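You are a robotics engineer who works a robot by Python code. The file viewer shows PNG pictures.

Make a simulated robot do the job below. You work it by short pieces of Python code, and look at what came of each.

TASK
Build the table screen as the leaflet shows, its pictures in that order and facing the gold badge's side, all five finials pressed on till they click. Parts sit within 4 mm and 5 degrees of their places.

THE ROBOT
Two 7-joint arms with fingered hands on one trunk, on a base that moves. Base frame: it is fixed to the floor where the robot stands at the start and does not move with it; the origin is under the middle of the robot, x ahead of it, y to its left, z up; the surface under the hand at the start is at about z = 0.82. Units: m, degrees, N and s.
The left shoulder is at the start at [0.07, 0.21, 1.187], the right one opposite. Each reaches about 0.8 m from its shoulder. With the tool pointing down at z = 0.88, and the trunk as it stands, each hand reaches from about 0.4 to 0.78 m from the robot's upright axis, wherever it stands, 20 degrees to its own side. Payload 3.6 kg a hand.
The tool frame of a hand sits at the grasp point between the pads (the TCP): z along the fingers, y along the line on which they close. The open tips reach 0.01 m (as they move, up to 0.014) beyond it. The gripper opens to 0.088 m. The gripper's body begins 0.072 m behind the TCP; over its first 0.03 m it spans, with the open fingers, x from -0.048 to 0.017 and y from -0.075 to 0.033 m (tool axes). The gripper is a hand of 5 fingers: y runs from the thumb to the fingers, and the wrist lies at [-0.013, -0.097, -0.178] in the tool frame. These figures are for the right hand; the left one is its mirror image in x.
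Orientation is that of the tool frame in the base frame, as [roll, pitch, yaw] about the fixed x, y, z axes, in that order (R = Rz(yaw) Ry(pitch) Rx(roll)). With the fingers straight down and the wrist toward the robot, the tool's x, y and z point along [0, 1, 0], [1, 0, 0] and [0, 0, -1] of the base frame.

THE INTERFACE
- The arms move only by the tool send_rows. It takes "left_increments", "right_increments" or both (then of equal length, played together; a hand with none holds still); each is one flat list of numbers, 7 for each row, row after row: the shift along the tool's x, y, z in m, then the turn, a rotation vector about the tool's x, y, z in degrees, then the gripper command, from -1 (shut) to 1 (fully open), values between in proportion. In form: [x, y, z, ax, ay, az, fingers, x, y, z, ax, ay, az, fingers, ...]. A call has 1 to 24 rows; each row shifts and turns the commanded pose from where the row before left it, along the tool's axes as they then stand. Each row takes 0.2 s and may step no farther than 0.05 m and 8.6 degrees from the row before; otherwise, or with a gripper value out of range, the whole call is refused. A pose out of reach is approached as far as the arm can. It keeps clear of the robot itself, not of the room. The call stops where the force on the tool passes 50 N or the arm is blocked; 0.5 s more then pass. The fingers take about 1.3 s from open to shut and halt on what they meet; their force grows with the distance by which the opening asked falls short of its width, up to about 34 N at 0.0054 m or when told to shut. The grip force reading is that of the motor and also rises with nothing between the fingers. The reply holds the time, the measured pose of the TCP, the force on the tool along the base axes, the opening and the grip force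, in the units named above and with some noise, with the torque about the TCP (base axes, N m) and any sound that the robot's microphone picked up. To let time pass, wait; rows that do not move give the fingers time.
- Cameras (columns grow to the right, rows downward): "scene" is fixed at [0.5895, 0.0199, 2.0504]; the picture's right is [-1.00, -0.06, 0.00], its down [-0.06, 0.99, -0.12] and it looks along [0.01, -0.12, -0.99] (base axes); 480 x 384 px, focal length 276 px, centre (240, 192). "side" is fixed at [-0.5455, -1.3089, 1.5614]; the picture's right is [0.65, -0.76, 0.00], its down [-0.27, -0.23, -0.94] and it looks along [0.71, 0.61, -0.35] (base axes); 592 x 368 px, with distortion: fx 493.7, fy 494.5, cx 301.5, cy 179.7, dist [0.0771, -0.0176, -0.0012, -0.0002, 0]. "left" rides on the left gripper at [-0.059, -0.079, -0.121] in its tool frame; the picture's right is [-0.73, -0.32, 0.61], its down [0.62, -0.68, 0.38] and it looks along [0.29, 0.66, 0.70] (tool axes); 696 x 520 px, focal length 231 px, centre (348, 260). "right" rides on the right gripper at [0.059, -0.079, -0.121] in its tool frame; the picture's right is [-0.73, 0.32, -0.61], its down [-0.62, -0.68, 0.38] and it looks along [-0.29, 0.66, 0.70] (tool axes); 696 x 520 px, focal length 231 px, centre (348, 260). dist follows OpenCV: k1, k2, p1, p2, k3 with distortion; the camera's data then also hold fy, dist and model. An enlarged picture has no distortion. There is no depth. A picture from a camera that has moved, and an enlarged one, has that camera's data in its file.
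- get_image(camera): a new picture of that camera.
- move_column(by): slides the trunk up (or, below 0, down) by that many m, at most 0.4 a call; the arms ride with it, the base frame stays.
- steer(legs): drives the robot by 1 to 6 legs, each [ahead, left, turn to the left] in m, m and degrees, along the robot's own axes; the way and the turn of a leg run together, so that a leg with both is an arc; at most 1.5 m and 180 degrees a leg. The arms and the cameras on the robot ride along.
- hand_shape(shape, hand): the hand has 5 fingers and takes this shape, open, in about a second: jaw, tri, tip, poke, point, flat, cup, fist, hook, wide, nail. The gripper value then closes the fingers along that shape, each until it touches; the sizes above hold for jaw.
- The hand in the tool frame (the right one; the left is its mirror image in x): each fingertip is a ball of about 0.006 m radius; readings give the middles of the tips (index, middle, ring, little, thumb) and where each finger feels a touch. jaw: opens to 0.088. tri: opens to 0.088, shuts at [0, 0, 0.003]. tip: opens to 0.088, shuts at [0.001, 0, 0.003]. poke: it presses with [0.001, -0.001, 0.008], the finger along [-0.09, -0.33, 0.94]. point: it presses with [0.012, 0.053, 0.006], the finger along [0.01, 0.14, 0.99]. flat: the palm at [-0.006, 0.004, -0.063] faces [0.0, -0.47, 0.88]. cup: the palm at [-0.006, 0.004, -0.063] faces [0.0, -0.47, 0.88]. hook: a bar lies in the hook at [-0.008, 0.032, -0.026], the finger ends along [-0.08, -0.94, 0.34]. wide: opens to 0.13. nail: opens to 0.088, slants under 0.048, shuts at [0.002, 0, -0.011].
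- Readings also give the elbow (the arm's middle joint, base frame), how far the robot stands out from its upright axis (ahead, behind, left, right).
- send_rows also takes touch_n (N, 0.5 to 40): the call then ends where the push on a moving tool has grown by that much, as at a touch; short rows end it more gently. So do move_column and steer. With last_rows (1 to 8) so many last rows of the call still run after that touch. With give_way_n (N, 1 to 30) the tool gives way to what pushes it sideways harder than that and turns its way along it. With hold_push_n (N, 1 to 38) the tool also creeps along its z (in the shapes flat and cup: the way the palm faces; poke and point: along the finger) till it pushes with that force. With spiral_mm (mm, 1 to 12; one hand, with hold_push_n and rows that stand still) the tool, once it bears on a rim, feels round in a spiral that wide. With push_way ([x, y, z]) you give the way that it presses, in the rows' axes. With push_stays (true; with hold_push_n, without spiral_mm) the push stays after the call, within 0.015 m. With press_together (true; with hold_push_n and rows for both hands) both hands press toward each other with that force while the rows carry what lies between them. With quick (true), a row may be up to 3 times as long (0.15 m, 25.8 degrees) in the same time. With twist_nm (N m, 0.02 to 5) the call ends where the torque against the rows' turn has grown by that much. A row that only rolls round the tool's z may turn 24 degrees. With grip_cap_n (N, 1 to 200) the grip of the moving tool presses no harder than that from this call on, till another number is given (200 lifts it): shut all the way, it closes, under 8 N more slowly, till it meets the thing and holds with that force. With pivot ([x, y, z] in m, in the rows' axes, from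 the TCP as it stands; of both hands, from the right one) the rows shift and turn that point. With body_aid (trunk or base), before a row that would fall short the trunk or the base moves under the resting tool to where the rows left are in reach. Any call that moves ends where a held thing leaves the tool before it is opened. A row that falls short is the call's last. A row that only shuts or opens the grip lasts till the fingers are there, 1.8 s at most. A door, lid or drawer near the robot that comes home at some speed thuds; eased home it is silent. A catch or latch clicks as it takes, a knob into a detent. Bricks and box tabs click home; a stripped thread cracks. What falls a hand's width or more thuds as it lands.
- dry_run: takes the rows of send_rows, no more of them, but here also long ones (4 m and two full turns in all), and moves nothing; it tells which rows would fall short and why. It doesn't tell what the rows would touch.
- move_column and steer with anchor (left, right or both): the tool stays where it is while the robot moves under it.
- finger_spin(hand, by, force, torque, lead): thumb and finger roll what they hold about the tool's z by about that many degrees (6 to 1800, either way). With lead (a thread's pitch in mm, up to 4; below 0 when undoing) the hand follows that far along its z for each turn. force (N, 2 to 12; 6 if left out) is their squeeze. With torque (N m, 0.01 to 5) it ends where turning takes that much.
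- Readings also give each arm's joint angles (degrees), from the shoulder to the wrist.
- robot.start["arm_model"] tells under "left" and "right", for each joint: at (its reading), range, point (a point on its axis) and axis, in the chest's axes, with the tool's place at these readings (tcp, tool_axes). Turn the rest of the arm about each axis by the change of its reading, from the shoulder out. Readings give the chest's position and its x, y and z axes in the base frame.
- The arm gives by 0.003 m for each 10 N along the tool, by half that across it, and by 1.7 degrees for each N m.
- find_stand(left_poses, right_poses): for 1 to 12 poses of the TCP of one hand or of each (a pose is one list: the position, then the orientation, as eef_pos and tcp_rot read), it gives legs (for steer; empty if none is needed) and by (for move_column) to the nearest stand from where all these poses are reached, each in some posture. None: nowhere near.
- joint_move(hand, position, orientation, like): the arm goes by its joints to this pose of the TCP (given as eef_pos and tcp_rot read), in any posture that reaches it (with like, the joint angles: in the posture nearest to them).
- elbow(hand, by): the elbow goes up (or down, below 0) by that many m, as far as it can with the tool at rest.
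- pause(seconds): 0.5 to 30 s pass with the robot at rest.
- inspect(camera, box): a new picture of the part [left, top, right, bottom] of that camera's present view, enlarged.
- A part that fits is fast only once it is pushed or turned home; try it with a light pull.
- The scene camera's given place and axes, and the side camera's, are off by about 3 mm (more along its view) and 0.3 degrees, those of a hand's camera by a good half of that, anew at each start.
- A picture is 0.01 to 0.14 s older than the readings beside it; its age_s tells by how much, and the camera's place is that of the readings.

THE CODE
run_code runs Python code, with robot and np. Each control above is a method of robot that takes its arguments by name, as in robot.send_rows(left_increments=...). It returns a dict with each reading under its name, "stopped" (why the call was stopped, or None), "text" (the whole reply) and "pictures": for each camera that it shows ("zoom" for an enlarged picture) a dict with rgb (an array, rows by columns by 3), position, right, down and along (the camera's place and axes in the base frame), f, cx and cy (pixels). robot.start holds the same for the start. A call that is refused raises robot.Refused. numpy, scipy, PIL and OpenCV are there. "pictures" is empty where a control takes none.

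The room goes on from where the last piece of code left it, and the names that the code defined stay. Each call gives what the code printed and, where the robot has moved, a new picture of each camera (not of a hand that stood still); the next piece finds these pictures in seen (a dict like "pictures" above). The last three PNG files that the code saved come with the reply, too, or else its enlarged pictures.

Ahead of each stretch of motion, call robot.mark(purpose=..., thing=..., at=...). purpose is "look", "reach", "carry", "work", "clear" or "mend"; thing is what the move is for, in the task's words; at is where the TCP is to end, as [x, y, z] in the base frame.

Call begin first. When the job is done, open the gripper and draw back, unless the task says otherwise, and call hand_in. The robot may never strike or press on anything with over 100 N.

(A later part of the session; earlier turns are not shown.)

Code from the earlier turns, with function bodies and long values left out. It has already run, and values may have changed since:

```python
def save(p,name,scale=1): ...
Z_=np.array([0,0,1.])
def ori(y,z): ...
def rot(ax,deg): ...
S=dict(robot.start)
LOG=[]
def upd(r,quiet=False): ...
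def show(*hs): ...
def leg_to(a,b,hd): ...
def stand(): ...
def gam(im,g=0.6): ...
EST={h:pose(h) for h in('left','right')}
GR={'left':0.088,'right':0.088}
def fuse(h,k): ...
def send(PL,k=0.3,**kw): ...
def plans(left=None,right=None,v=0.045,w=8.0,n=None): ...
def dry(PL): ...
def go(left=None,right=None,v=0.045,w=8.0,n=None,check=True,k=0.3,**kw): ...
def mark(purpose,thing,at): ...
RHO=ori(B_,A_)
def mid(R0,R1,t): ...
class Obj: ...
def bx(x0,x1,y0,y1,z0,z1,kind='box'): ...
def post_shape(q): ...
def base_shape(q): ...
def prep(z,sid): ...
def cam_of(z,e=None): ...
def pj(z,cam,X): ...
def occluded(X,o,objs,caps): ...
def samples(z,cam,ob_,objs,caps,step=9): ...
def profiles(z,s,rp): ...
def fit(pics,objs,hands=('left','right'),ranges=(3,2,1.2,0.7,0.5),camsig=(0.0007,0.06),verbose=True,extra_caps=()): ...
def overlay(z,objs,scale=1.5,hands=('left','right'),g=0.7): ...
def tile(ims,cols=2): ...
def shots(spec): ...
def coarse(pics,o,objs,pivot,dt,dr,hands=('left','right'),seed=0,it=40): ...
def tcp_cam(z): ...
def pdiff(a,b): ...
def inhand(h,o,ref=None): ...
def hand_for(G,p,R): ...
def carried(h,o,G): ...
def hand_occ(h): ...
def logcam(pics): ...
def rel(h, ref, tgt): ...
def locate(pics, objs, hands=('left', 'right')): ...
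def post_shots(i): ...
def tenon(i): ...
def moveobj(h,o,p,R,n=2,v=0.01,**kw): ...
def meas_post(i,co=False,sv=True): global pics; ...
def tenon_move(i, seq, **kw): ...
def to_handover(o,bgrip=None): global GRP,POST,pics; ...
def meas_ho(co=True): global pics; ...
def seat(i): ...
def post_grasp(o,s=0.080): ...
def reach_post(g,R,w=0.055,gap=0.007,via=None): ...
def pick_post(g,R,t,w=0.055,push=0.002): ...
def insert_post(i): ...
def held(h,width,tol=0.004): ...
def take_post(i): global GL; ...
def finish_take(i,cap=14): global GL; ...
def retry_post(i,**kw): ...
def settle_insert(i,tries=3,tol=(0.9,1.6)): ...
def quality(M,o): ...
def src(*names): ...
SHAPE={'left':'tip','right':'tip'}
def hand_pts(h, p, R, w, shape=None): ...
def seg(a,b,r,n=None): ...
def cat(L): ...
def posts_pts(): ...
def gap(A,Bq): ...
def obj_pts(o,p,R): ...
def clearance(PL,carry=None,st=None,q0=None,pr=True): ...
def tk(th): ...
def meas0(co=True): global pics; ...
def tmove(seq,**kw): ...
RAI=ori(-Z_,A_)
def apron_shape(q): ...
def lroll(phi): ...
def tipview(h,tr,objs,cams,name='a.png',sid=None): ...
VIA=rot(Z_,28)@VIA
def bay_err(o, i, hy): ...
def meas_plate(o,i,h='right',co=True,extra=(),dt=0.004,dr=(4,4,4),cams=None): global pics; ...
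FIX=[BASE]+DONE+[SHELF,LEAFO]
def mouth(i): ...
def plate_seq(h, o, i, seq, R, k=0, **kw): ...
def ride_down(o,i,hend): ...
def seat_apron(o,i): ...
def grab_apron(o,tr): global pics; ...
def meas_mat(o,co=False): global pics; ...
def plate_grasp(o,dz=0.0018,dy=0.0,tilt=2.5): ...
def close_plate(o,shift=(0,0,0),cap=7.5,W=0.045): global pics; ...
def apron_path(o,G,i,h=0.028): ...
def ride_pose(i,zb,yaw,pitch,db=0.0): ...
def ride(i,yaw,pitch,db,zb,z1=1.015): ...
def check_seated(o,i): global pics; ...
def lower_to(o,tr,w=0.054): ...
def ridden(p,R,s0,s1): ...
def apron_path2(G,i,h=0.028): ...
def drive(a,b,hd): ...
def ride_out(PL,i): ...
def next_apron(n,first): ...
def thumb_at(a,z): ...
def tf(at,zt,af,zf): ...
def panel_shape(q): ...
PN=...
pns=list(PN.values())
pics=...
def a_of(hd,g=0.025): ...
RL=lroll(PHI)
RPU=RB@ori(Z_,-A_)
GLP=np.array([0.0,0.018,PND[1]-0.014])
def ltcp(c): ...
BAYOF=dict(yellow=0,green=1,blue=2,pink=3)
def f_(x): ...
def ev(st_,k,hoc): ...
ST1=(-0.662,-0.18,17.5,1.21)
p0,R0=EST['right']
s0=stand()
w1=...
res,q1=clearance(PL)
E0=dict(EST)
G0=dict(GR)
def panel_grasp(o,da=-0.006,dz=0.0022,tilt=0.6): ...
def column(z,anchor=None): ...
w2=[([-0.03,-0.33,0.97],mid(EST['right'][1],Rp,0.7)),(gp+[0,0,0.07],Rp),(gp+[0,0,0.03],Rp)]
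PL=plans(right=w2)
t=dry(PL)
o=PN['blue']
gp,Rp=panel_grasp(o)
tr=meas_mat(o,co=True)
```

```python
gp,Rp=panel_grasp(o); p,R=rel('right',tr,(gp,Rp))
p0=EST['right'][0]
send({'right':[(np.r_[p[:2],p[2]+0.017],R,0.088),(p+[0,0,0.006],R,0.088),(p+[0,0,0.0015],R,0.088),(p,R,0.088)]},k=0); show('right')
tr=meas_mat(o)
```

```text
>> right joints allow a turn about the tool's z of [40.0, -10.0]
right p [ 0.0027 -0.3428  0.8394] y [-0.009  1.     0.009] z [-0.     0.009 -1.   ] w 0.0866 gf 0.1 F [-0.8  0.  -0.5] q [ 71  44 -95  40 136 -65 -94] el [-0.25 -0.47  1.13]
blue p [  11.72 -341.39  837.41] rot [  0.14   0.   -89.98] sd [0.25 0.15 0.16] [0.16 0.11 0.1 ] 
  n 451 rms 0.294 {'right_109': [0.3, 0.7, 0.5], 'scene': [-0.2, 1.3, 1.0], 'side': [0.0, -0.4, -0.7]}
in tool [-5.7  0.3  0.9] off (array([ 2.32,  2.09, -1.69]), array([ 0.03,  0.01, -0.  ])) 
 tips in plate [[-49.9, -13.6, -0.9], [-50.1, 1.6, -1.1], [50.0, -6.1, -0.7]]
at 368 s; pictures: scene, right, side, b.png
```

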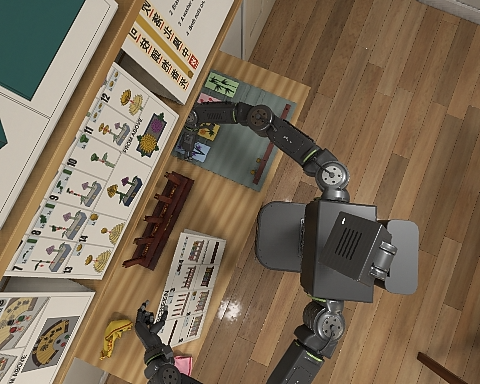

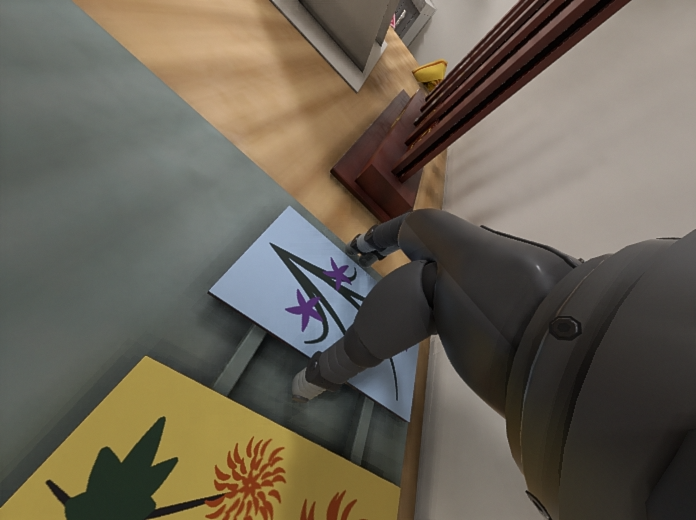

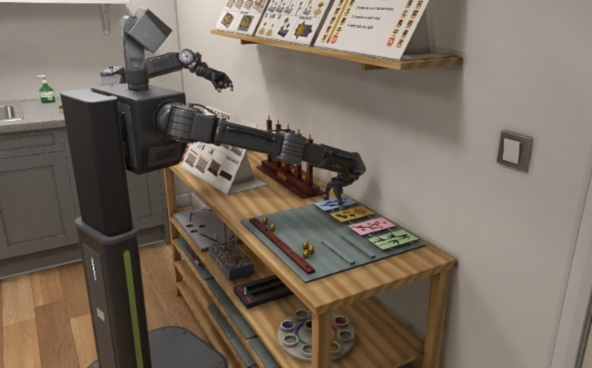

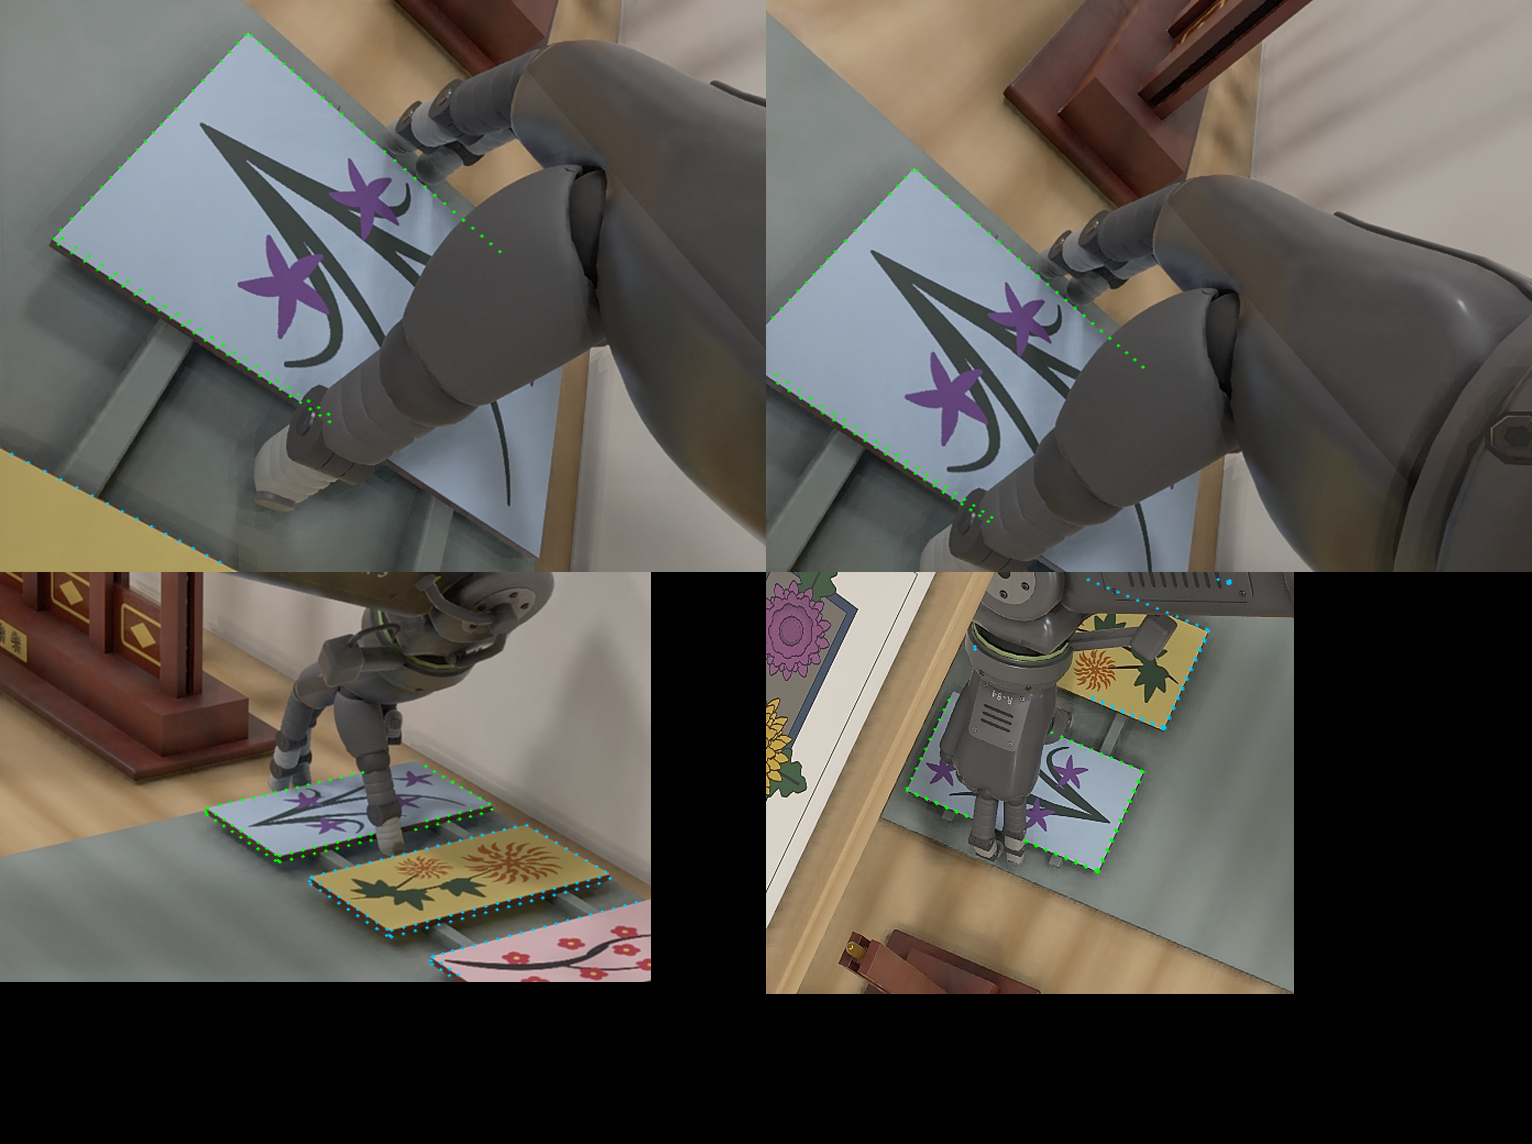

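```python
ok,Gt=close_plate(o,cap=7.5,W=0.076); print(LOG[-1].get('right_touch'))
```

```text
>> left_mean force [-0.09, -0.07, -0.04]
  >> right_mean force [-0.15, 0.07, 0.17]
  >> right_touch [[0.008, 0.0373, 0.0034], [-0.0075, 0.0375, 0.003], None, None, [-0.0016, -0.0398, -0.0005]]
  >> right joints allow a turn about the tool's z of [40.0, -10.0]
right p [ 0.0024 -0.3435  0.8395] y [-0.007  1.     0.009] z [-0.     0.009 -1.   ] w 0.0688 gf 7.2 F [ 0.4  0.3 -0.4] q [ 71  44 -95  41 136 -65 -94] el [-0.26 -0.48  1.13]
blue p [  10.67 -344.13  840.25] rot [ -2.54  -1.64 -88.76] sd [0.24 0.15 0.16] [0.17 0.12 0.1 ] 
  n 412 rms 0.3 {'right_110': [-0.5, -0.3, 1.0], 'scene': [-0.9, 0.1, 0.4], 'side': [0.0, -0.5, -0.7]}
ok True [-6.3 -1.8 -2.6] [[-0.016, -1.0, -0.009], [-0.998, 0.016, 0.056], [-0.056, 0.01, -0.998]] [[0.0078, 0.0409, 0.003], [-0.0074, 0.0413, 0.0034], [-0.0216, -0.006, -0.0498], [-0.03, -0.0069, -0.0543], [-0.0016, -0.0438, 0.0021]]
[[0.008, 0.0373, 0.0034], [-0.0075, 0.0375, 0.003], None, None, [-0.0016, -0.0398, -0.0005]]
at 370 s; pictures: scene, right, side, a.png
```

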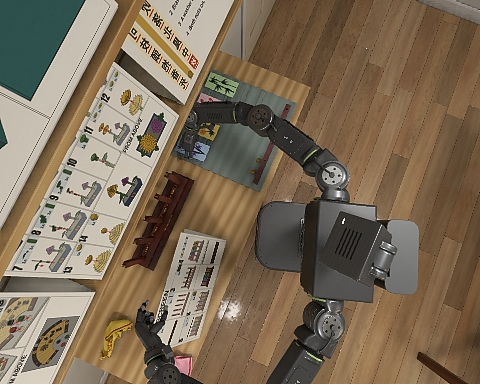

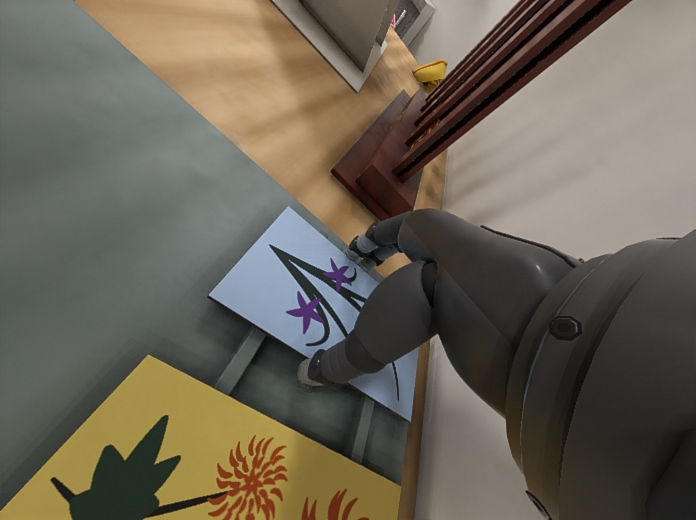

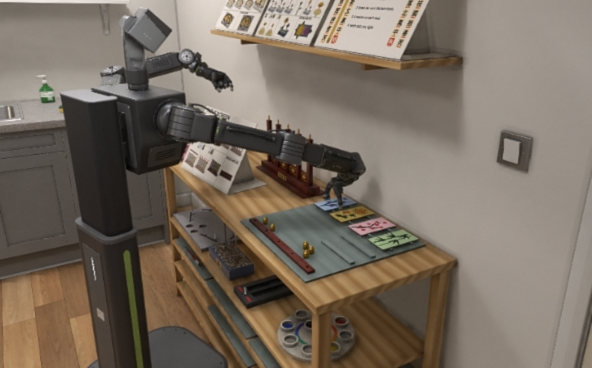

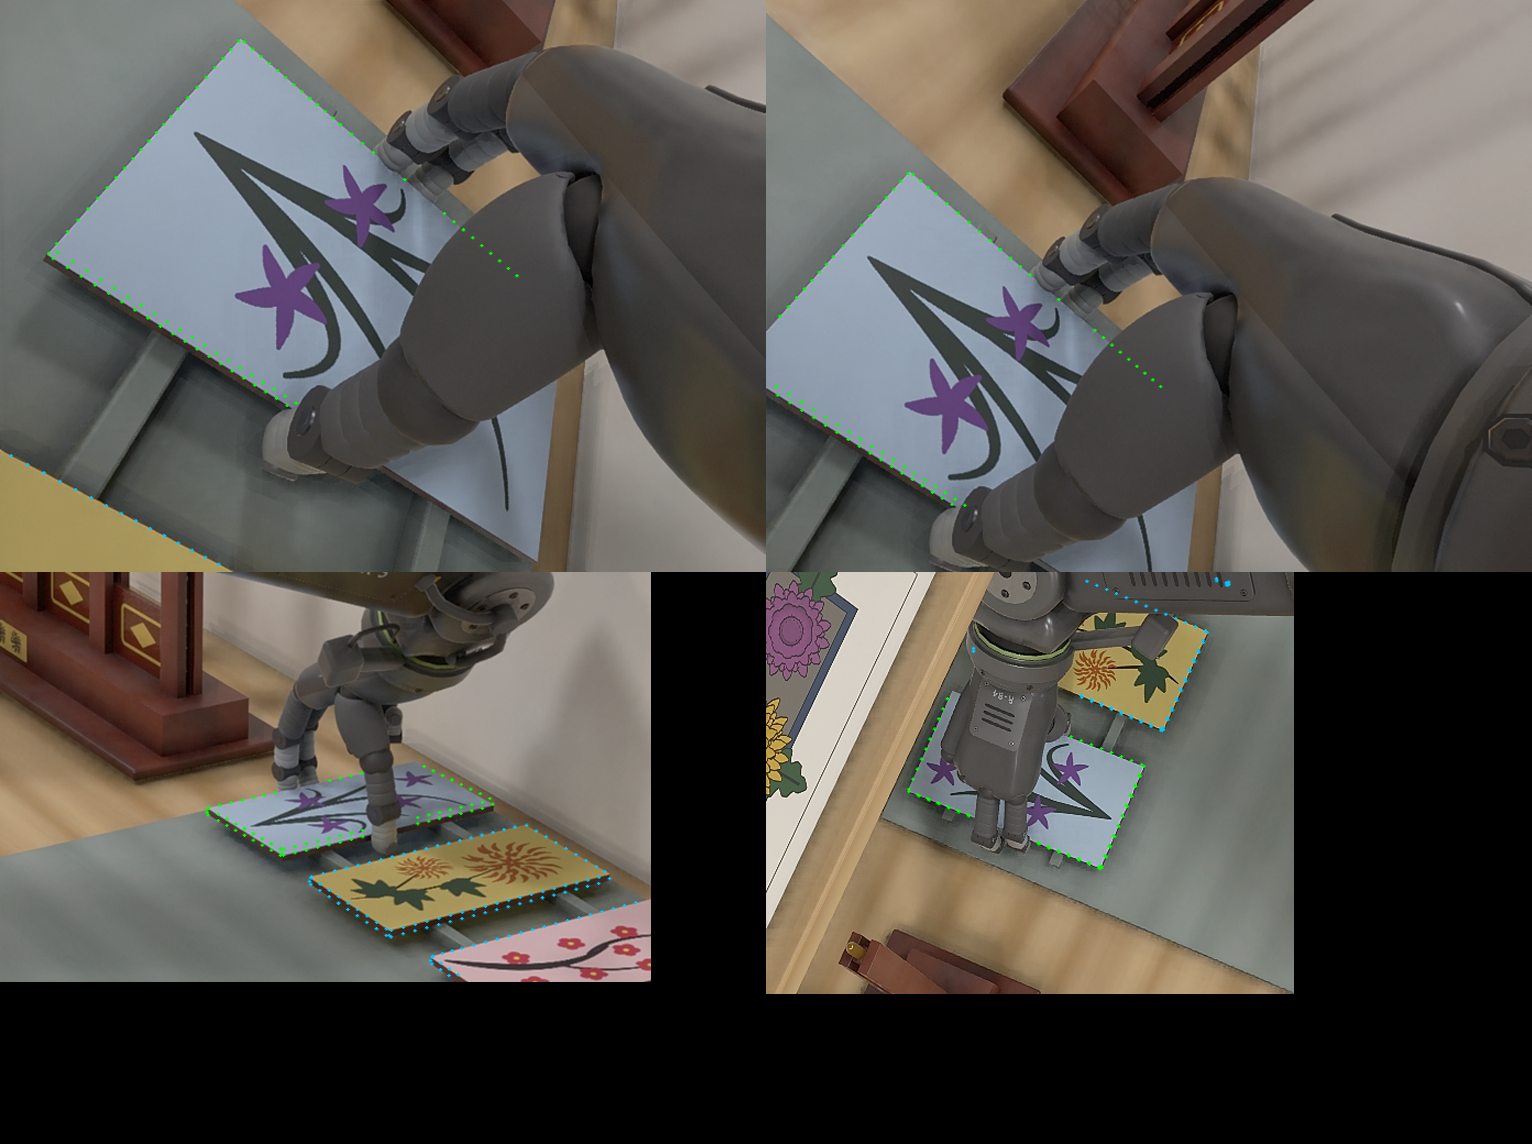

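```python
G=inhand('right',o)
def ho_plan(o,hoc,back=0.035,via=None,lw=0.036):
    G=inhand('right',o); p0,R0=EST['right']
    ph=np.array(hoc)-RHO@G[0]
    wr=[(p0+[0,0,0.012],R0),(p0+[-0.01,0.003,0.05],mid(R0,RHO,0.06)),((p0+ph)/2+[-0.02,-0.03,0.03],mid(R0,RHO,0.55)),(ph,RHO)]
    lp=ltcp(hoc)-RL[:,2]*back
    wl=[((EST['left'][0]+lp)/2+[-0.02,0,0.02],mid(EST['left'][1],RL,0.6),lw),(lp,RL,lw)]
    return wl,wr
SH0=dict(SHAPE); SHAPE['left']='tri'
for hoc in ([-0.09,-0.2,1.06],[-0.09,-0.18,1.07],[-0.07,-0.22,1.05]):
    wl,wr=ho_plan(o,hoc); PL=plans(wl,wr,v=0.035,w=7)
    print(hoc); clearance(PL,carry=('right',o,G)); print(dry(PL)[:200])
SHAPE.update(SH0)
```

```text
[-0.09, -0.2, 1.06]
n 15 {'Ljm': (27, 0), 'Rjm': (13, 13), 'Rtable': (16, 0), 'LR': (39, 14), 'o-other': (15, 14), 'o-table': (24, 0)} {'left': [94, 13, -82, 85, 78, -50, 72], 'right': [22, 59, -44, 130, -26, -37, -9]}
every row is in reach
[-0.09, -0.18, 1.07]
n 15 {'Ljm': (27, 2), 'Rjm': (13, 13), 'Rtable': (16, 0), 'LR': (39, 14), 'o-other': (15, 14), 'o-post': (49, 10), 'o-table': (24, 0)} {'left': [95, 16, -82, 85, 80, -51, 69], 'right': [27, 56, -48, 130, -22, -41, -13]}
every row is in reach
[-0.07, -0.22, 1.05]
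n 15 {'Ljm': (27, 0), 'Rjm': (14, 0), 'Rtable': (16, 0), 'LR': (39, 14), 'o-other': (15, 14), 'o-table': (24, 0)} {'left': [92, 8, -82, 77, 77, -49, 69], 'right': [17, 59, -38, 126, -26, -30, -9]}
every row is in reach
at 370 s; pictures: scene, side
```

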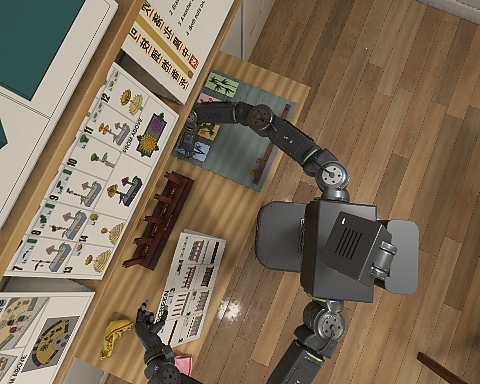

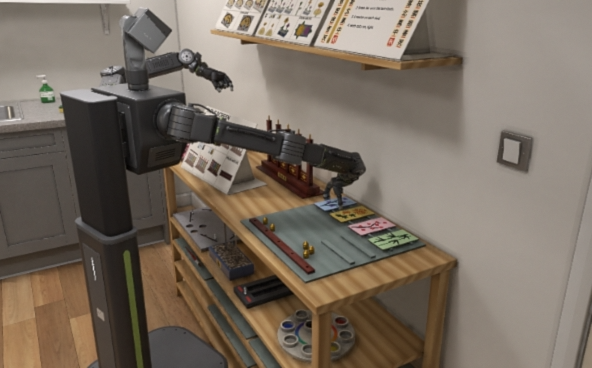

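```python
hoc=np.array([-0.08,-0.2,1.065])
mark('carry','blue picture panel',hoc)
upd(robot.hand_shape(shape='tri',hand='left')); SHAPE['left']='tri'; GR['left']=0.088
wl,wr=ho_plan(o,hoc); PL=plans(wl,wr,v=0.035,w=7); clearance(PL,carry=('right',o,G)); t=dry(PL); print(t[:100])
assert t.startswith('every row')
send(PL); carried('right',o,G); show(); print(LOG[-1].get('right_touch'))
def meas_air(o,co=True,dt=0.005,dr=(5,5,5),name='b.png'):
    global pics
    pics=shots([('right',o.p,1.15),('left',o.p+[0,0,0.03],2.2),('scene',o.p,6),('side',o.p,6)])
    ob=FIX+[o]; o.st=0.004; o.sr=4
    if co: print(coarse(pics,o,ob,o.p,dt,list(dr)))
    fit(pics,ob,ranges=(2,1.2,0.7,0.5),camsig=(0.0012,0.08))
    save(tile([overlay(z,ob,1.0 if z['cam'] in('left','right') else 1.3) for z in pics]),name)
    tl=tcp_cam(pics[1]); tr=tcp_cam(pics[0]); print('L off',pdiff(tl,EST['left']),'R off',pdiff(tr,EST['right'])); return tl,tr
tl,tr=meas_air(o)
```

```text
>> right_touch [[0.0074, 0.0368, 0.0026], [-0.0073, 0.0368, 0.0034], None, None, [-0.001, -0.0393, 0.0003]]
n 15 {'Ljm': (27, 1), 'Rjm': (14, 0), 'Rtable': (16, 0), 'LR': (39, 14), 'o-other': (15, 14), 'o-table': (24, 0)} {'left': [94, 12, -82, 81, 79, -50, 69], 'right': [24, 59, -44, 129, -23, -36, -10]}
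every row is in reach
  >> right_touch [[0.0088, 0.0366, 0.0021], [-0.0081, 0.0365, 0.0034], None, None, [-0.001, -0.0394, 0.0004]]
  >> left joints allow a turn about the tool's z of [90.0, -70.0]
  >> right joints allow a turn about the tool's z of [180.0, -120.0]
left p [-0.0802 -0.1592  1.1519] y [ 1.     0.002 -0.001] z [ 0.    -0.613 -0.79 ] w 0.0363 gf 0.1 F [0.2 0.5 0.5] q [105  13 -97  83  90 -39  72] el [-0.38  0.17  1.29]
right p [-0.0799 -0.2     1.0581] y [-0.     1.    -0.001] z [ 1.    -0.    -0.001] w 0.0693 gf 7.8 F [ 0.4  1.  -1.2] q [ 56  66 -82 129 -34 -46  12] el [-0.33 -0.58  1.13]
[[0.0088, 0.0366, 0.0021], [-0.0081, 0.0365, 0.0034], None, None, [-0.001, -0.0394, 0.0004]]
(array([ 0.002 , -0.0006, -0.0014, -1.214 ,  0.6358,  2.3155]), np.float64(-609.6))
blue p [ -78.43 -200.87 1065.64] rot [ 65.98 -70.23 -69.02] sd [0.12 0.16 0.19] [0.14 0.07 0.15] 
  n 1402 rms 0.431 {'left_111': [0.9, -1.6, -0.4], 'right_111': [2.6, 1.2, -1.7], 'scene': [-0.3, -0.0, 0.0], 'side': [0.1, -0.2, -0.3]}
L off (array([-0.59, -1.  ,  1.54]), array([-0.  ,  0.04,  0.34])) R off (array([-0.02, -0.83,  2.14]), array([-0.02,  0.09,  0.08]))
at 375 s; pictures: scene, right, left, side, b.png
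```

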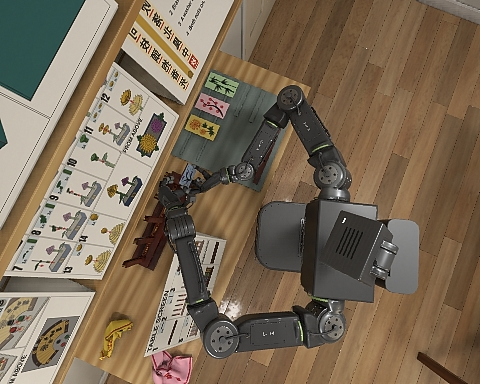

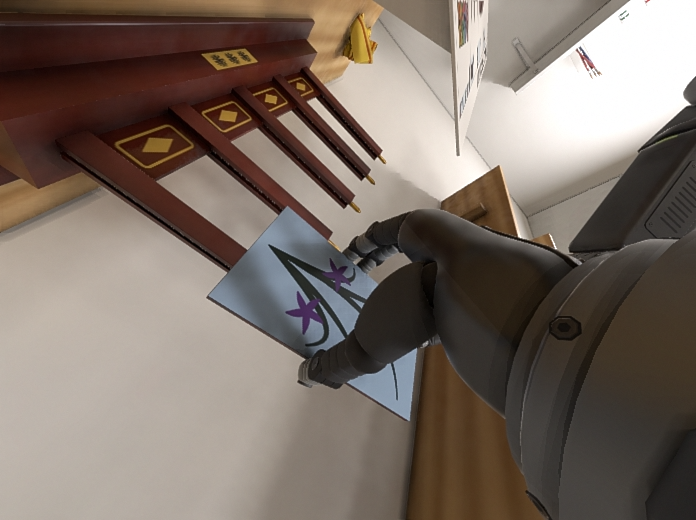

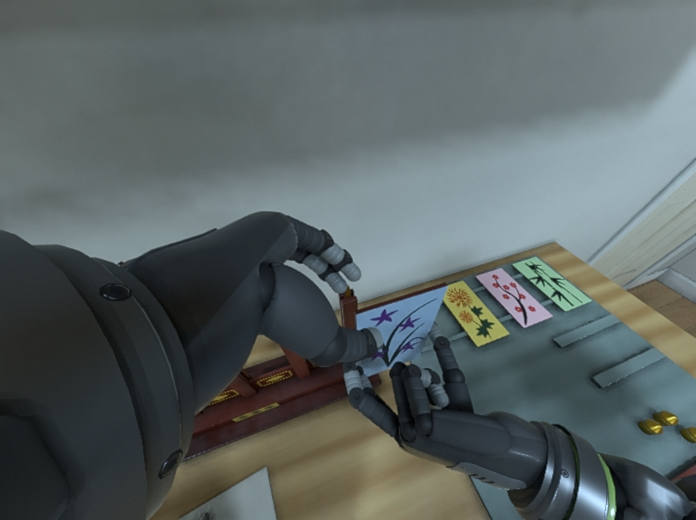

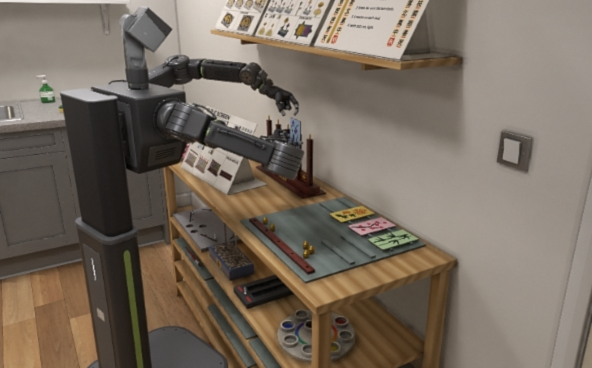

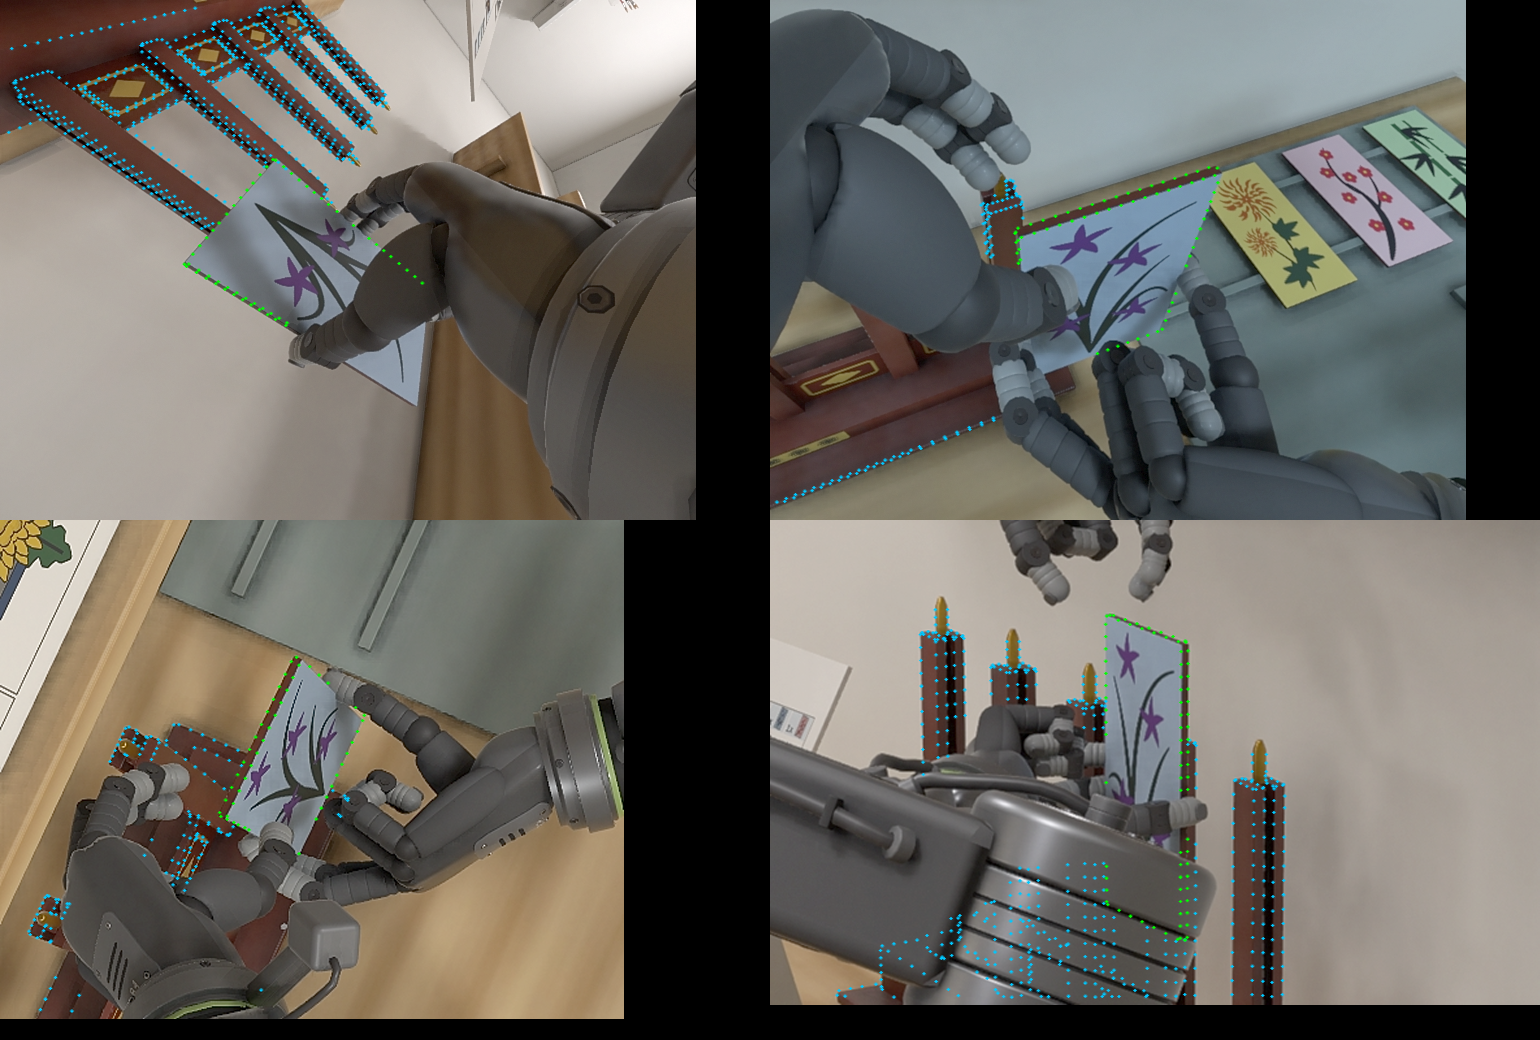

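```python
top=o.w([0,0.0713,0])
pics=shots([('right',o.p,1.15),('left',top-[0,0,0.01],3.5),('left',o.p,2.2),('scene',o.p,6),('side',o.p,6)])
ob=FIX+[o]; o.sp=0.0006
locate(pics,ob)
fit(pics,ob,ranges=(2,1.2,0.7,0.5),camsig=(0.0012,0.08)); o.sp=None
print(o.R.round(4))
save(tile([overlay(z,ob,1.4) for z in pics[:2]]),'b.png'); save(gam(pics[1]['rgb'],0.7),'a.png')
```

```text
blue p [ -78.28 -199.71 1065.19] rot [ 66.99 -69.52 -69.64] sd [0.11 0.11 0.16] [0.09 0.08 0.12] [38.15 71.41  1.81]
  n 1618 rms 0.357 {'left_112': [0.8, -1.0, 0.8], 'right_112': [1.9, -0.7, 0.9], 'scene': [-0.3, -0.1, -0.1], 'side': [0.0, -0.3, -0.3]}
[[-0.015   0.0232 -0.9996]
 [-0.9997  0.0212  0.0155]
 [ 0.0216  0.9995  0.0229]]
at 375 s; pictures: b.png, a.png
```

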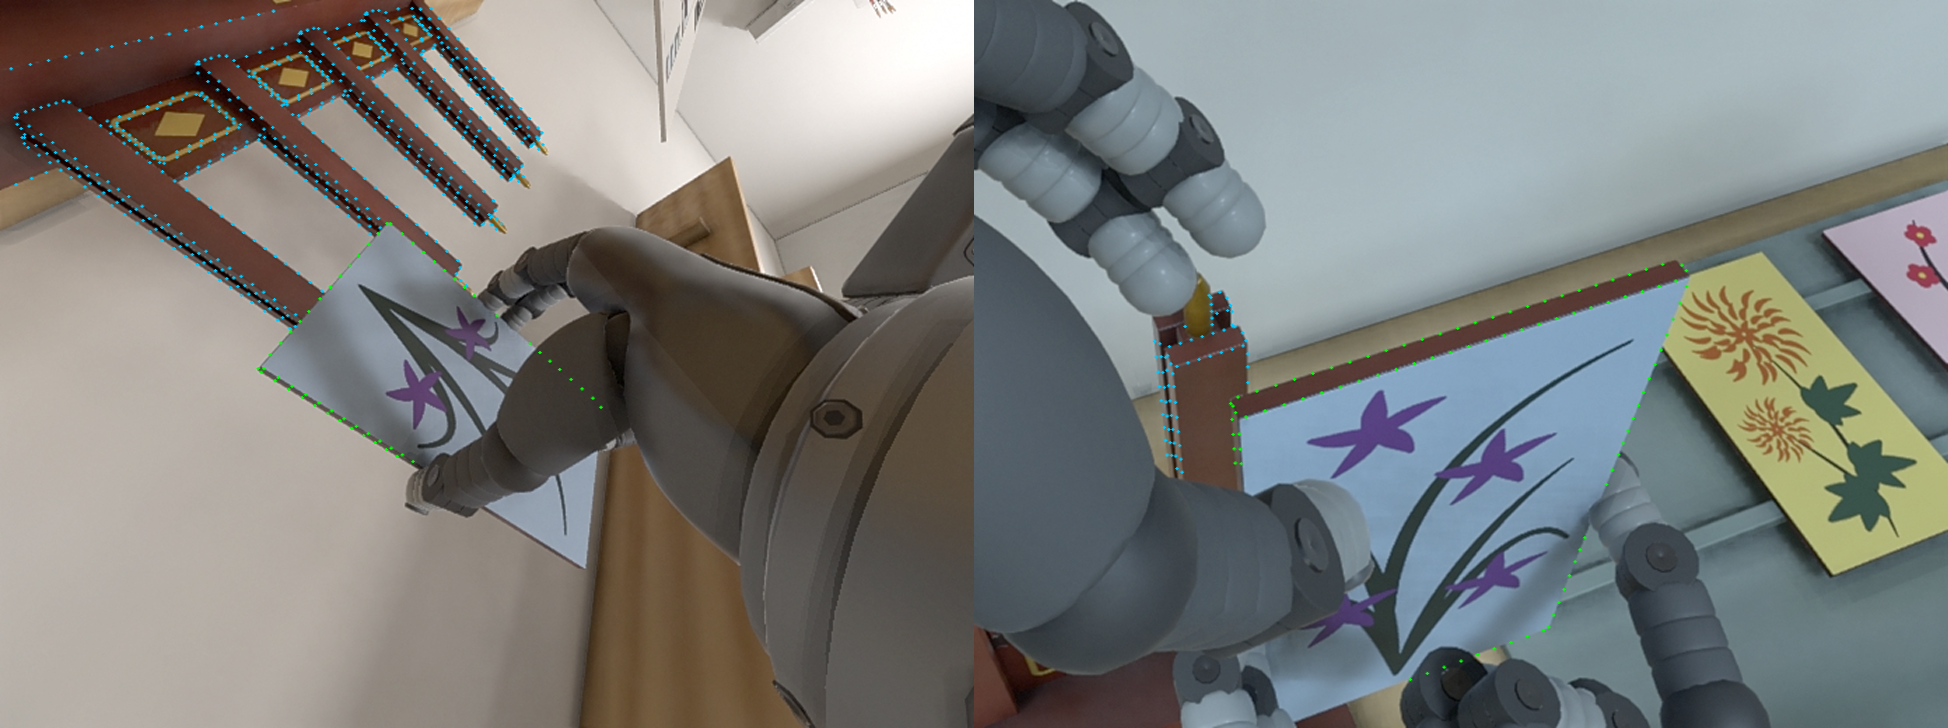

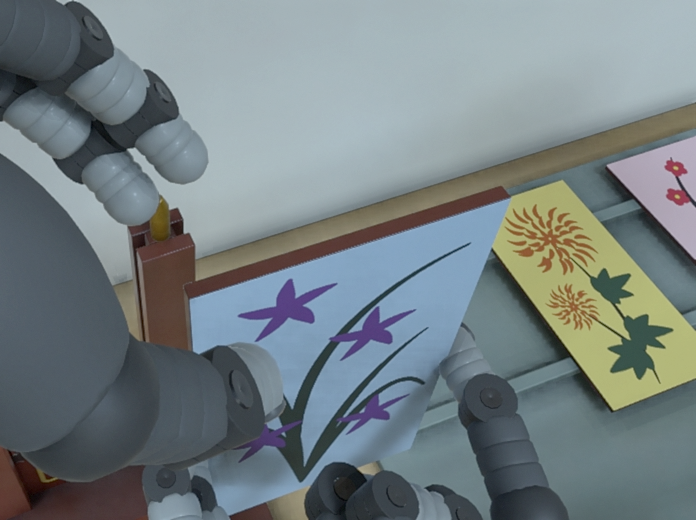

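```python
PND=np.array([0.0381,0.0714,0.0018])
for q in pns: q.par=PND.copy()
def ltarget(o):
    Q=o.R@RPU.T; return o.p+Q@(GLP-RL[:,2]*0.003),Q@RL
tl=tcp_cam(pics[1]); print(pdiff(tl,EST['left']))
p,R=rel('left',tl,ltarget(o)); mark('reach','blue picture panel',p)
PL=plans(left=[(p-R[:,2]*0.02,R,0.03),(p,R,0.02)],v=0.012,w=4); clearance(PL)
send(PL,k=0); show('left')
send({'left':[(p,R,0.0)]*2},k=0,grip_cap_n=15); show(); print(LOG[-1].get('left_touch'),LOG[-1].get('right_touch'),S['left_fingertips'])
tl,tr=meas_air(o,co=False); print(o.R.round(4))
```

```text
(array([ 0.  , -1.12,  0.38]), array([ 0.02, -0.07,  0.21]))
n 4 {'Ljm': (32, 3), 'Rjm': (15, 0), 'LR': (18, 3)} {'left': [91, 9, -84, 79, 79, -47, 69]}
  >> right_touch [[0.0073, 0.0371, 0.0035], [-0.0071, 0.037, 0.0022], None, None, [-0.0004, -0.04, 0.0013]]
  >> left joints allow a turn about the tool's z of [90.0, -70.0]
left p [-0.0754 -0.1776  1.125 ] y [ 1.    -0.021 -0.018] z [-0.027 -0.633 -0.774] w 0.0192 gf 0.0 F [ 0.3 -0.1 -0.5] q [101  10 -97  80  90 -37  70] el [-0.38  0.16  1.26]
  >> left_mean force [0.19, 0.06, 0.17]
  >> left_touch [[-0.0085, 0.0022, 0.0034], [0.0084, 0.0015, 0.0031], None, None, [0.0003, -0.0024, 0.0022]]
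  >> right_mean force [-0.05, 0.06, -0.44]
  >> right_touch [[0.0088, 0.0377, 0.0027], [-0.0074, 0.0375, 0.0022], None, None, [0.0, -0.0384, 0.0012]]
  >> left joints allow a turn about the tool's z of [90.0, -70.0]
left p [-0.0771 -0.1786  1.1238] y [ 1.    -0.021 -0.019] z [-0.028 -0.633 -0.774] w 0.0 gf 14.4 F [ 0.1 -0.7 -0.4] q [101  10 -98  80  89 -37  71] el [-0.38  0.16  1.26]
right p [-0.0797 -0.2005  1.058 ] y [-0.     1.    -0.002] z [ 1.    -0.    -0.003] w 0.0713 gf 8.0 F [-0.1  1.  -0.4] q [ 56  66 -82 129 -34 -46  12] el [-0.33 -0.57  1.13]
[[-0.0085, 0.0022, 0.0034], [0.0084, 0.0015, 0.0031], None, None, [0.0003, -0.0024, 0.0022]] [[0.0088, 0.0377, 0.0027], [-0.0074, 0.0375, 0.0022], None, None, [0.0, -0.0384, 0.0012]] [[-0.0079, 0.0051, 0.0031], [0.0092, 0.0042, 0.0029], [0.0212, -0.0057, -0.051], [0.0299, -0.0065, -0.0564], [0.0, -0.006, 0.0017]]
blue p [ -77.72 -200.61 1065.62] rot [ 66.81 -70.16 -69.07] sd [0.14 0.18 0.21] [0.13 0.07 0.15] 
  n 1334 rms 0.427 {'left_113': [1.0, -1.2, 0.4], 'right_113': [2.6, 1.3, -1.4], 'scene': [-0.3, -0.1, 0.1], 'side': [-0.1, -0.4, -0.1]}
L off (array([ 0.38, -1.09,  0.72]), array([ 0.01, -0.26, -0.03])) R off (array([ 0.42, -1.04,  2.33]), array([-0.04,  0.07,  0.09]))
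[[-0.0164  0.0163 -0.9997]
 [-0.9994  0.0317  0.0169]
 [ 0.0319  0.9994  0.0158]]
at 378 s; pictures: scene, left, side, b.png
```

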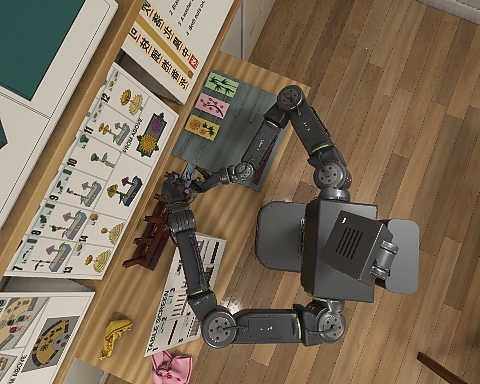

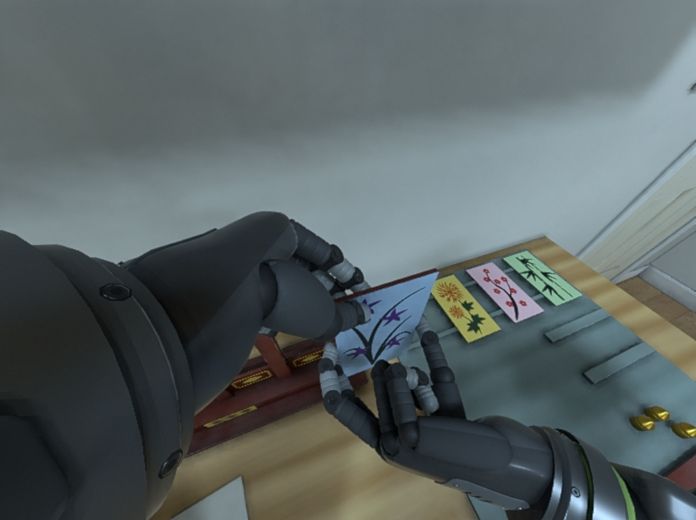

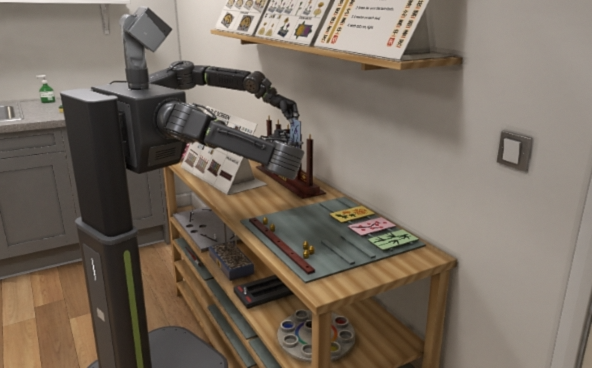

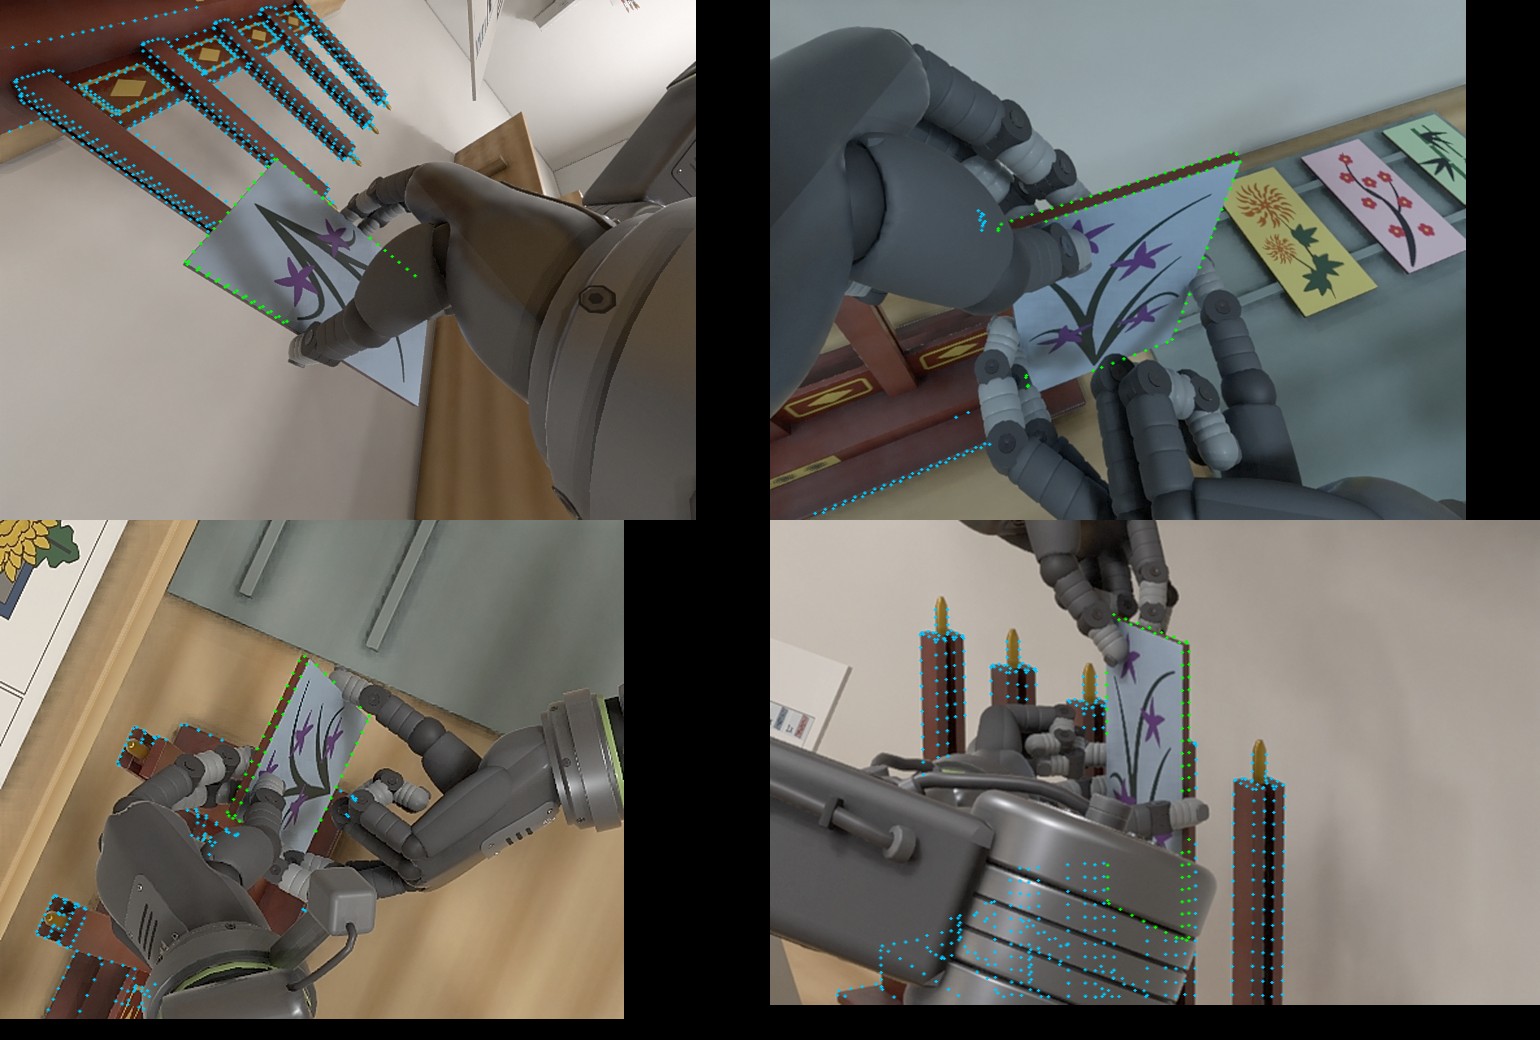

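```python
i=BAYOF['blue']; print(i,mouth(i))
GL=inhand('left',o)
def carry_plan(o,i,front=-0.018,h=0.006):
    GL=inhand('left',o); pr,Rr=EST['right']; pl,Rl=EST['left']
    ph,Rh=hand_for(GL,mouth(i)+[front,0,h+o.par[1]],RPU)
    return GL,[(pl+(ph-pl)*[0.1,0.45,0.8],mid(Rl,Rh,0.5)),(ph+[-0.012,-0.01,0],Rh),(ph,Rh)]
GL,wl=carry_plan(o,i)
pr,Rr=EST['right']
mark('clear','blue picture panel',pr+[-0.04,0,0])
send({'right':[(pr,Rr,0.088),(pr+[-0.012,0,0],Rr,0.088),(pr+[-0.032,0,0],Rr,0.088),(pr+[-0.04,0,0],Rr,0.088)]}); print(LOG[-1].get('left_touch'))
PL=plans(left=wl,v=0.035,w=6); clearance(PL,carry=('left',o,GL)); print(dry(PL)[:100])
```

```text
2 [-0.0013  0.0438  1.0465]
  >> left_touch [[-0.0065, 0.0021, 0.003], [0.0092, 0.0019, 0.0029], None, None, [0.0009, -0.0021, 0.0021]]
  >> right joints allow a turn about the tool's z of [170.0, -60.0]
[[-0.0065, 0.0021, 0.003], [0.0092, 0.0019, 0.0029], None, None, [0.0009, -0.0021, 0.0021]]
n 9 {'Ljm': (18, 8), 'Lshelf': (13, 8), 'Rjm': (8, 0), 'o-other': (31, 0), 'o-post': (11, 8)} {'left': [93, 20, -71, 50, 103, -63, 22]}
every row is in reach
at 381 s; pictures: scene, right, side
```

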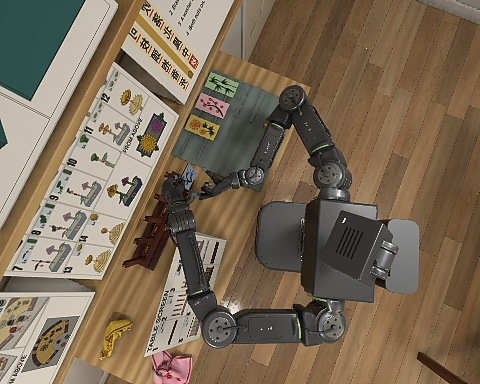

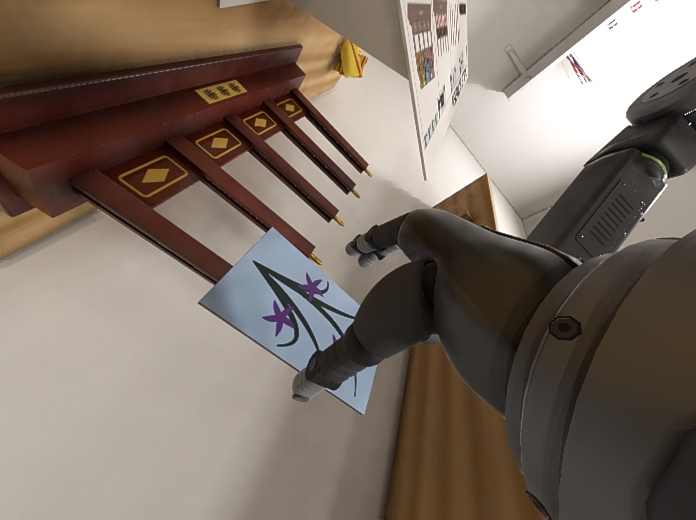

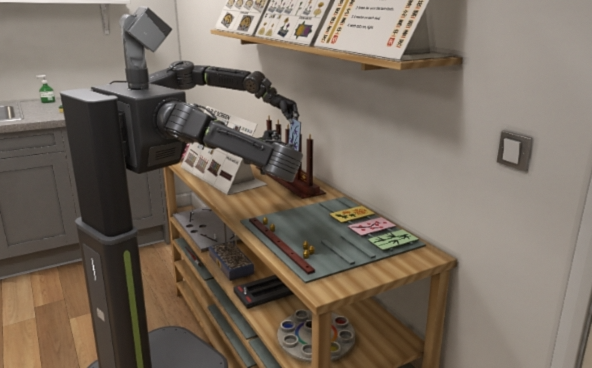

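```python
tl,tr=meas_air(o,dt=0.004,dr=(5,5,4)); print(o.R.round(4))
GL,wl=carry_plan(o,i); print(GL[0]*1000)
PL=plans(left=wl,v=0.035,w=6); res,_=clearance(PL,carry=('left',o,GL)); print(dry(PL)[:100],PL['left'][-1][0])
```

```text
(array([-0.0023,  0.0039, -0.004 ,  3.4752,  2.7576,  0.0894]), np.float64(-755.9))
blue p [ -80.04 -196.51 1062.01] rot [ 67.44 -66.24 -72.52] sd [0.13 0.15 0.2 ] [0.12 0.07 0.14] 
  n 1466 rms 0.397 {'left_114': [0.2, 0.0, 1.5], 'right_114': [0.5, 0.3, 1.6], 'scene': [-0.4, 0.1, 0.1], 'side': [0.2, -0.0, -0.2]}
L off (array([ 0.37, -0.04, -0.89]), array([ 0.03, -0.17,  0.01])) R off (array([ 1.9 ,  2.6 , -0.83]), array([-0.07,  0.17,  0.07]))
[[-0.0106  0.0636 -0.9979]
 [-0.9996 -0.0273  0.0089]
 [-0.0267  0.9976  0.0639]]
[24.4981 -1.5831 60.1368]
n 9 {'Ljm': (21, 8), 'Lshelf': (24, 8), 'Rjm': (8, 0), 'o-other': (28, 0), 'o-post': (11, 8)} {'left': [90, 21, -67, 52, 103, -60, 21]}
every row is in reach [-0.02    0.0645  1.1854]
at 381 s; pictures: scene, side, b.png
```

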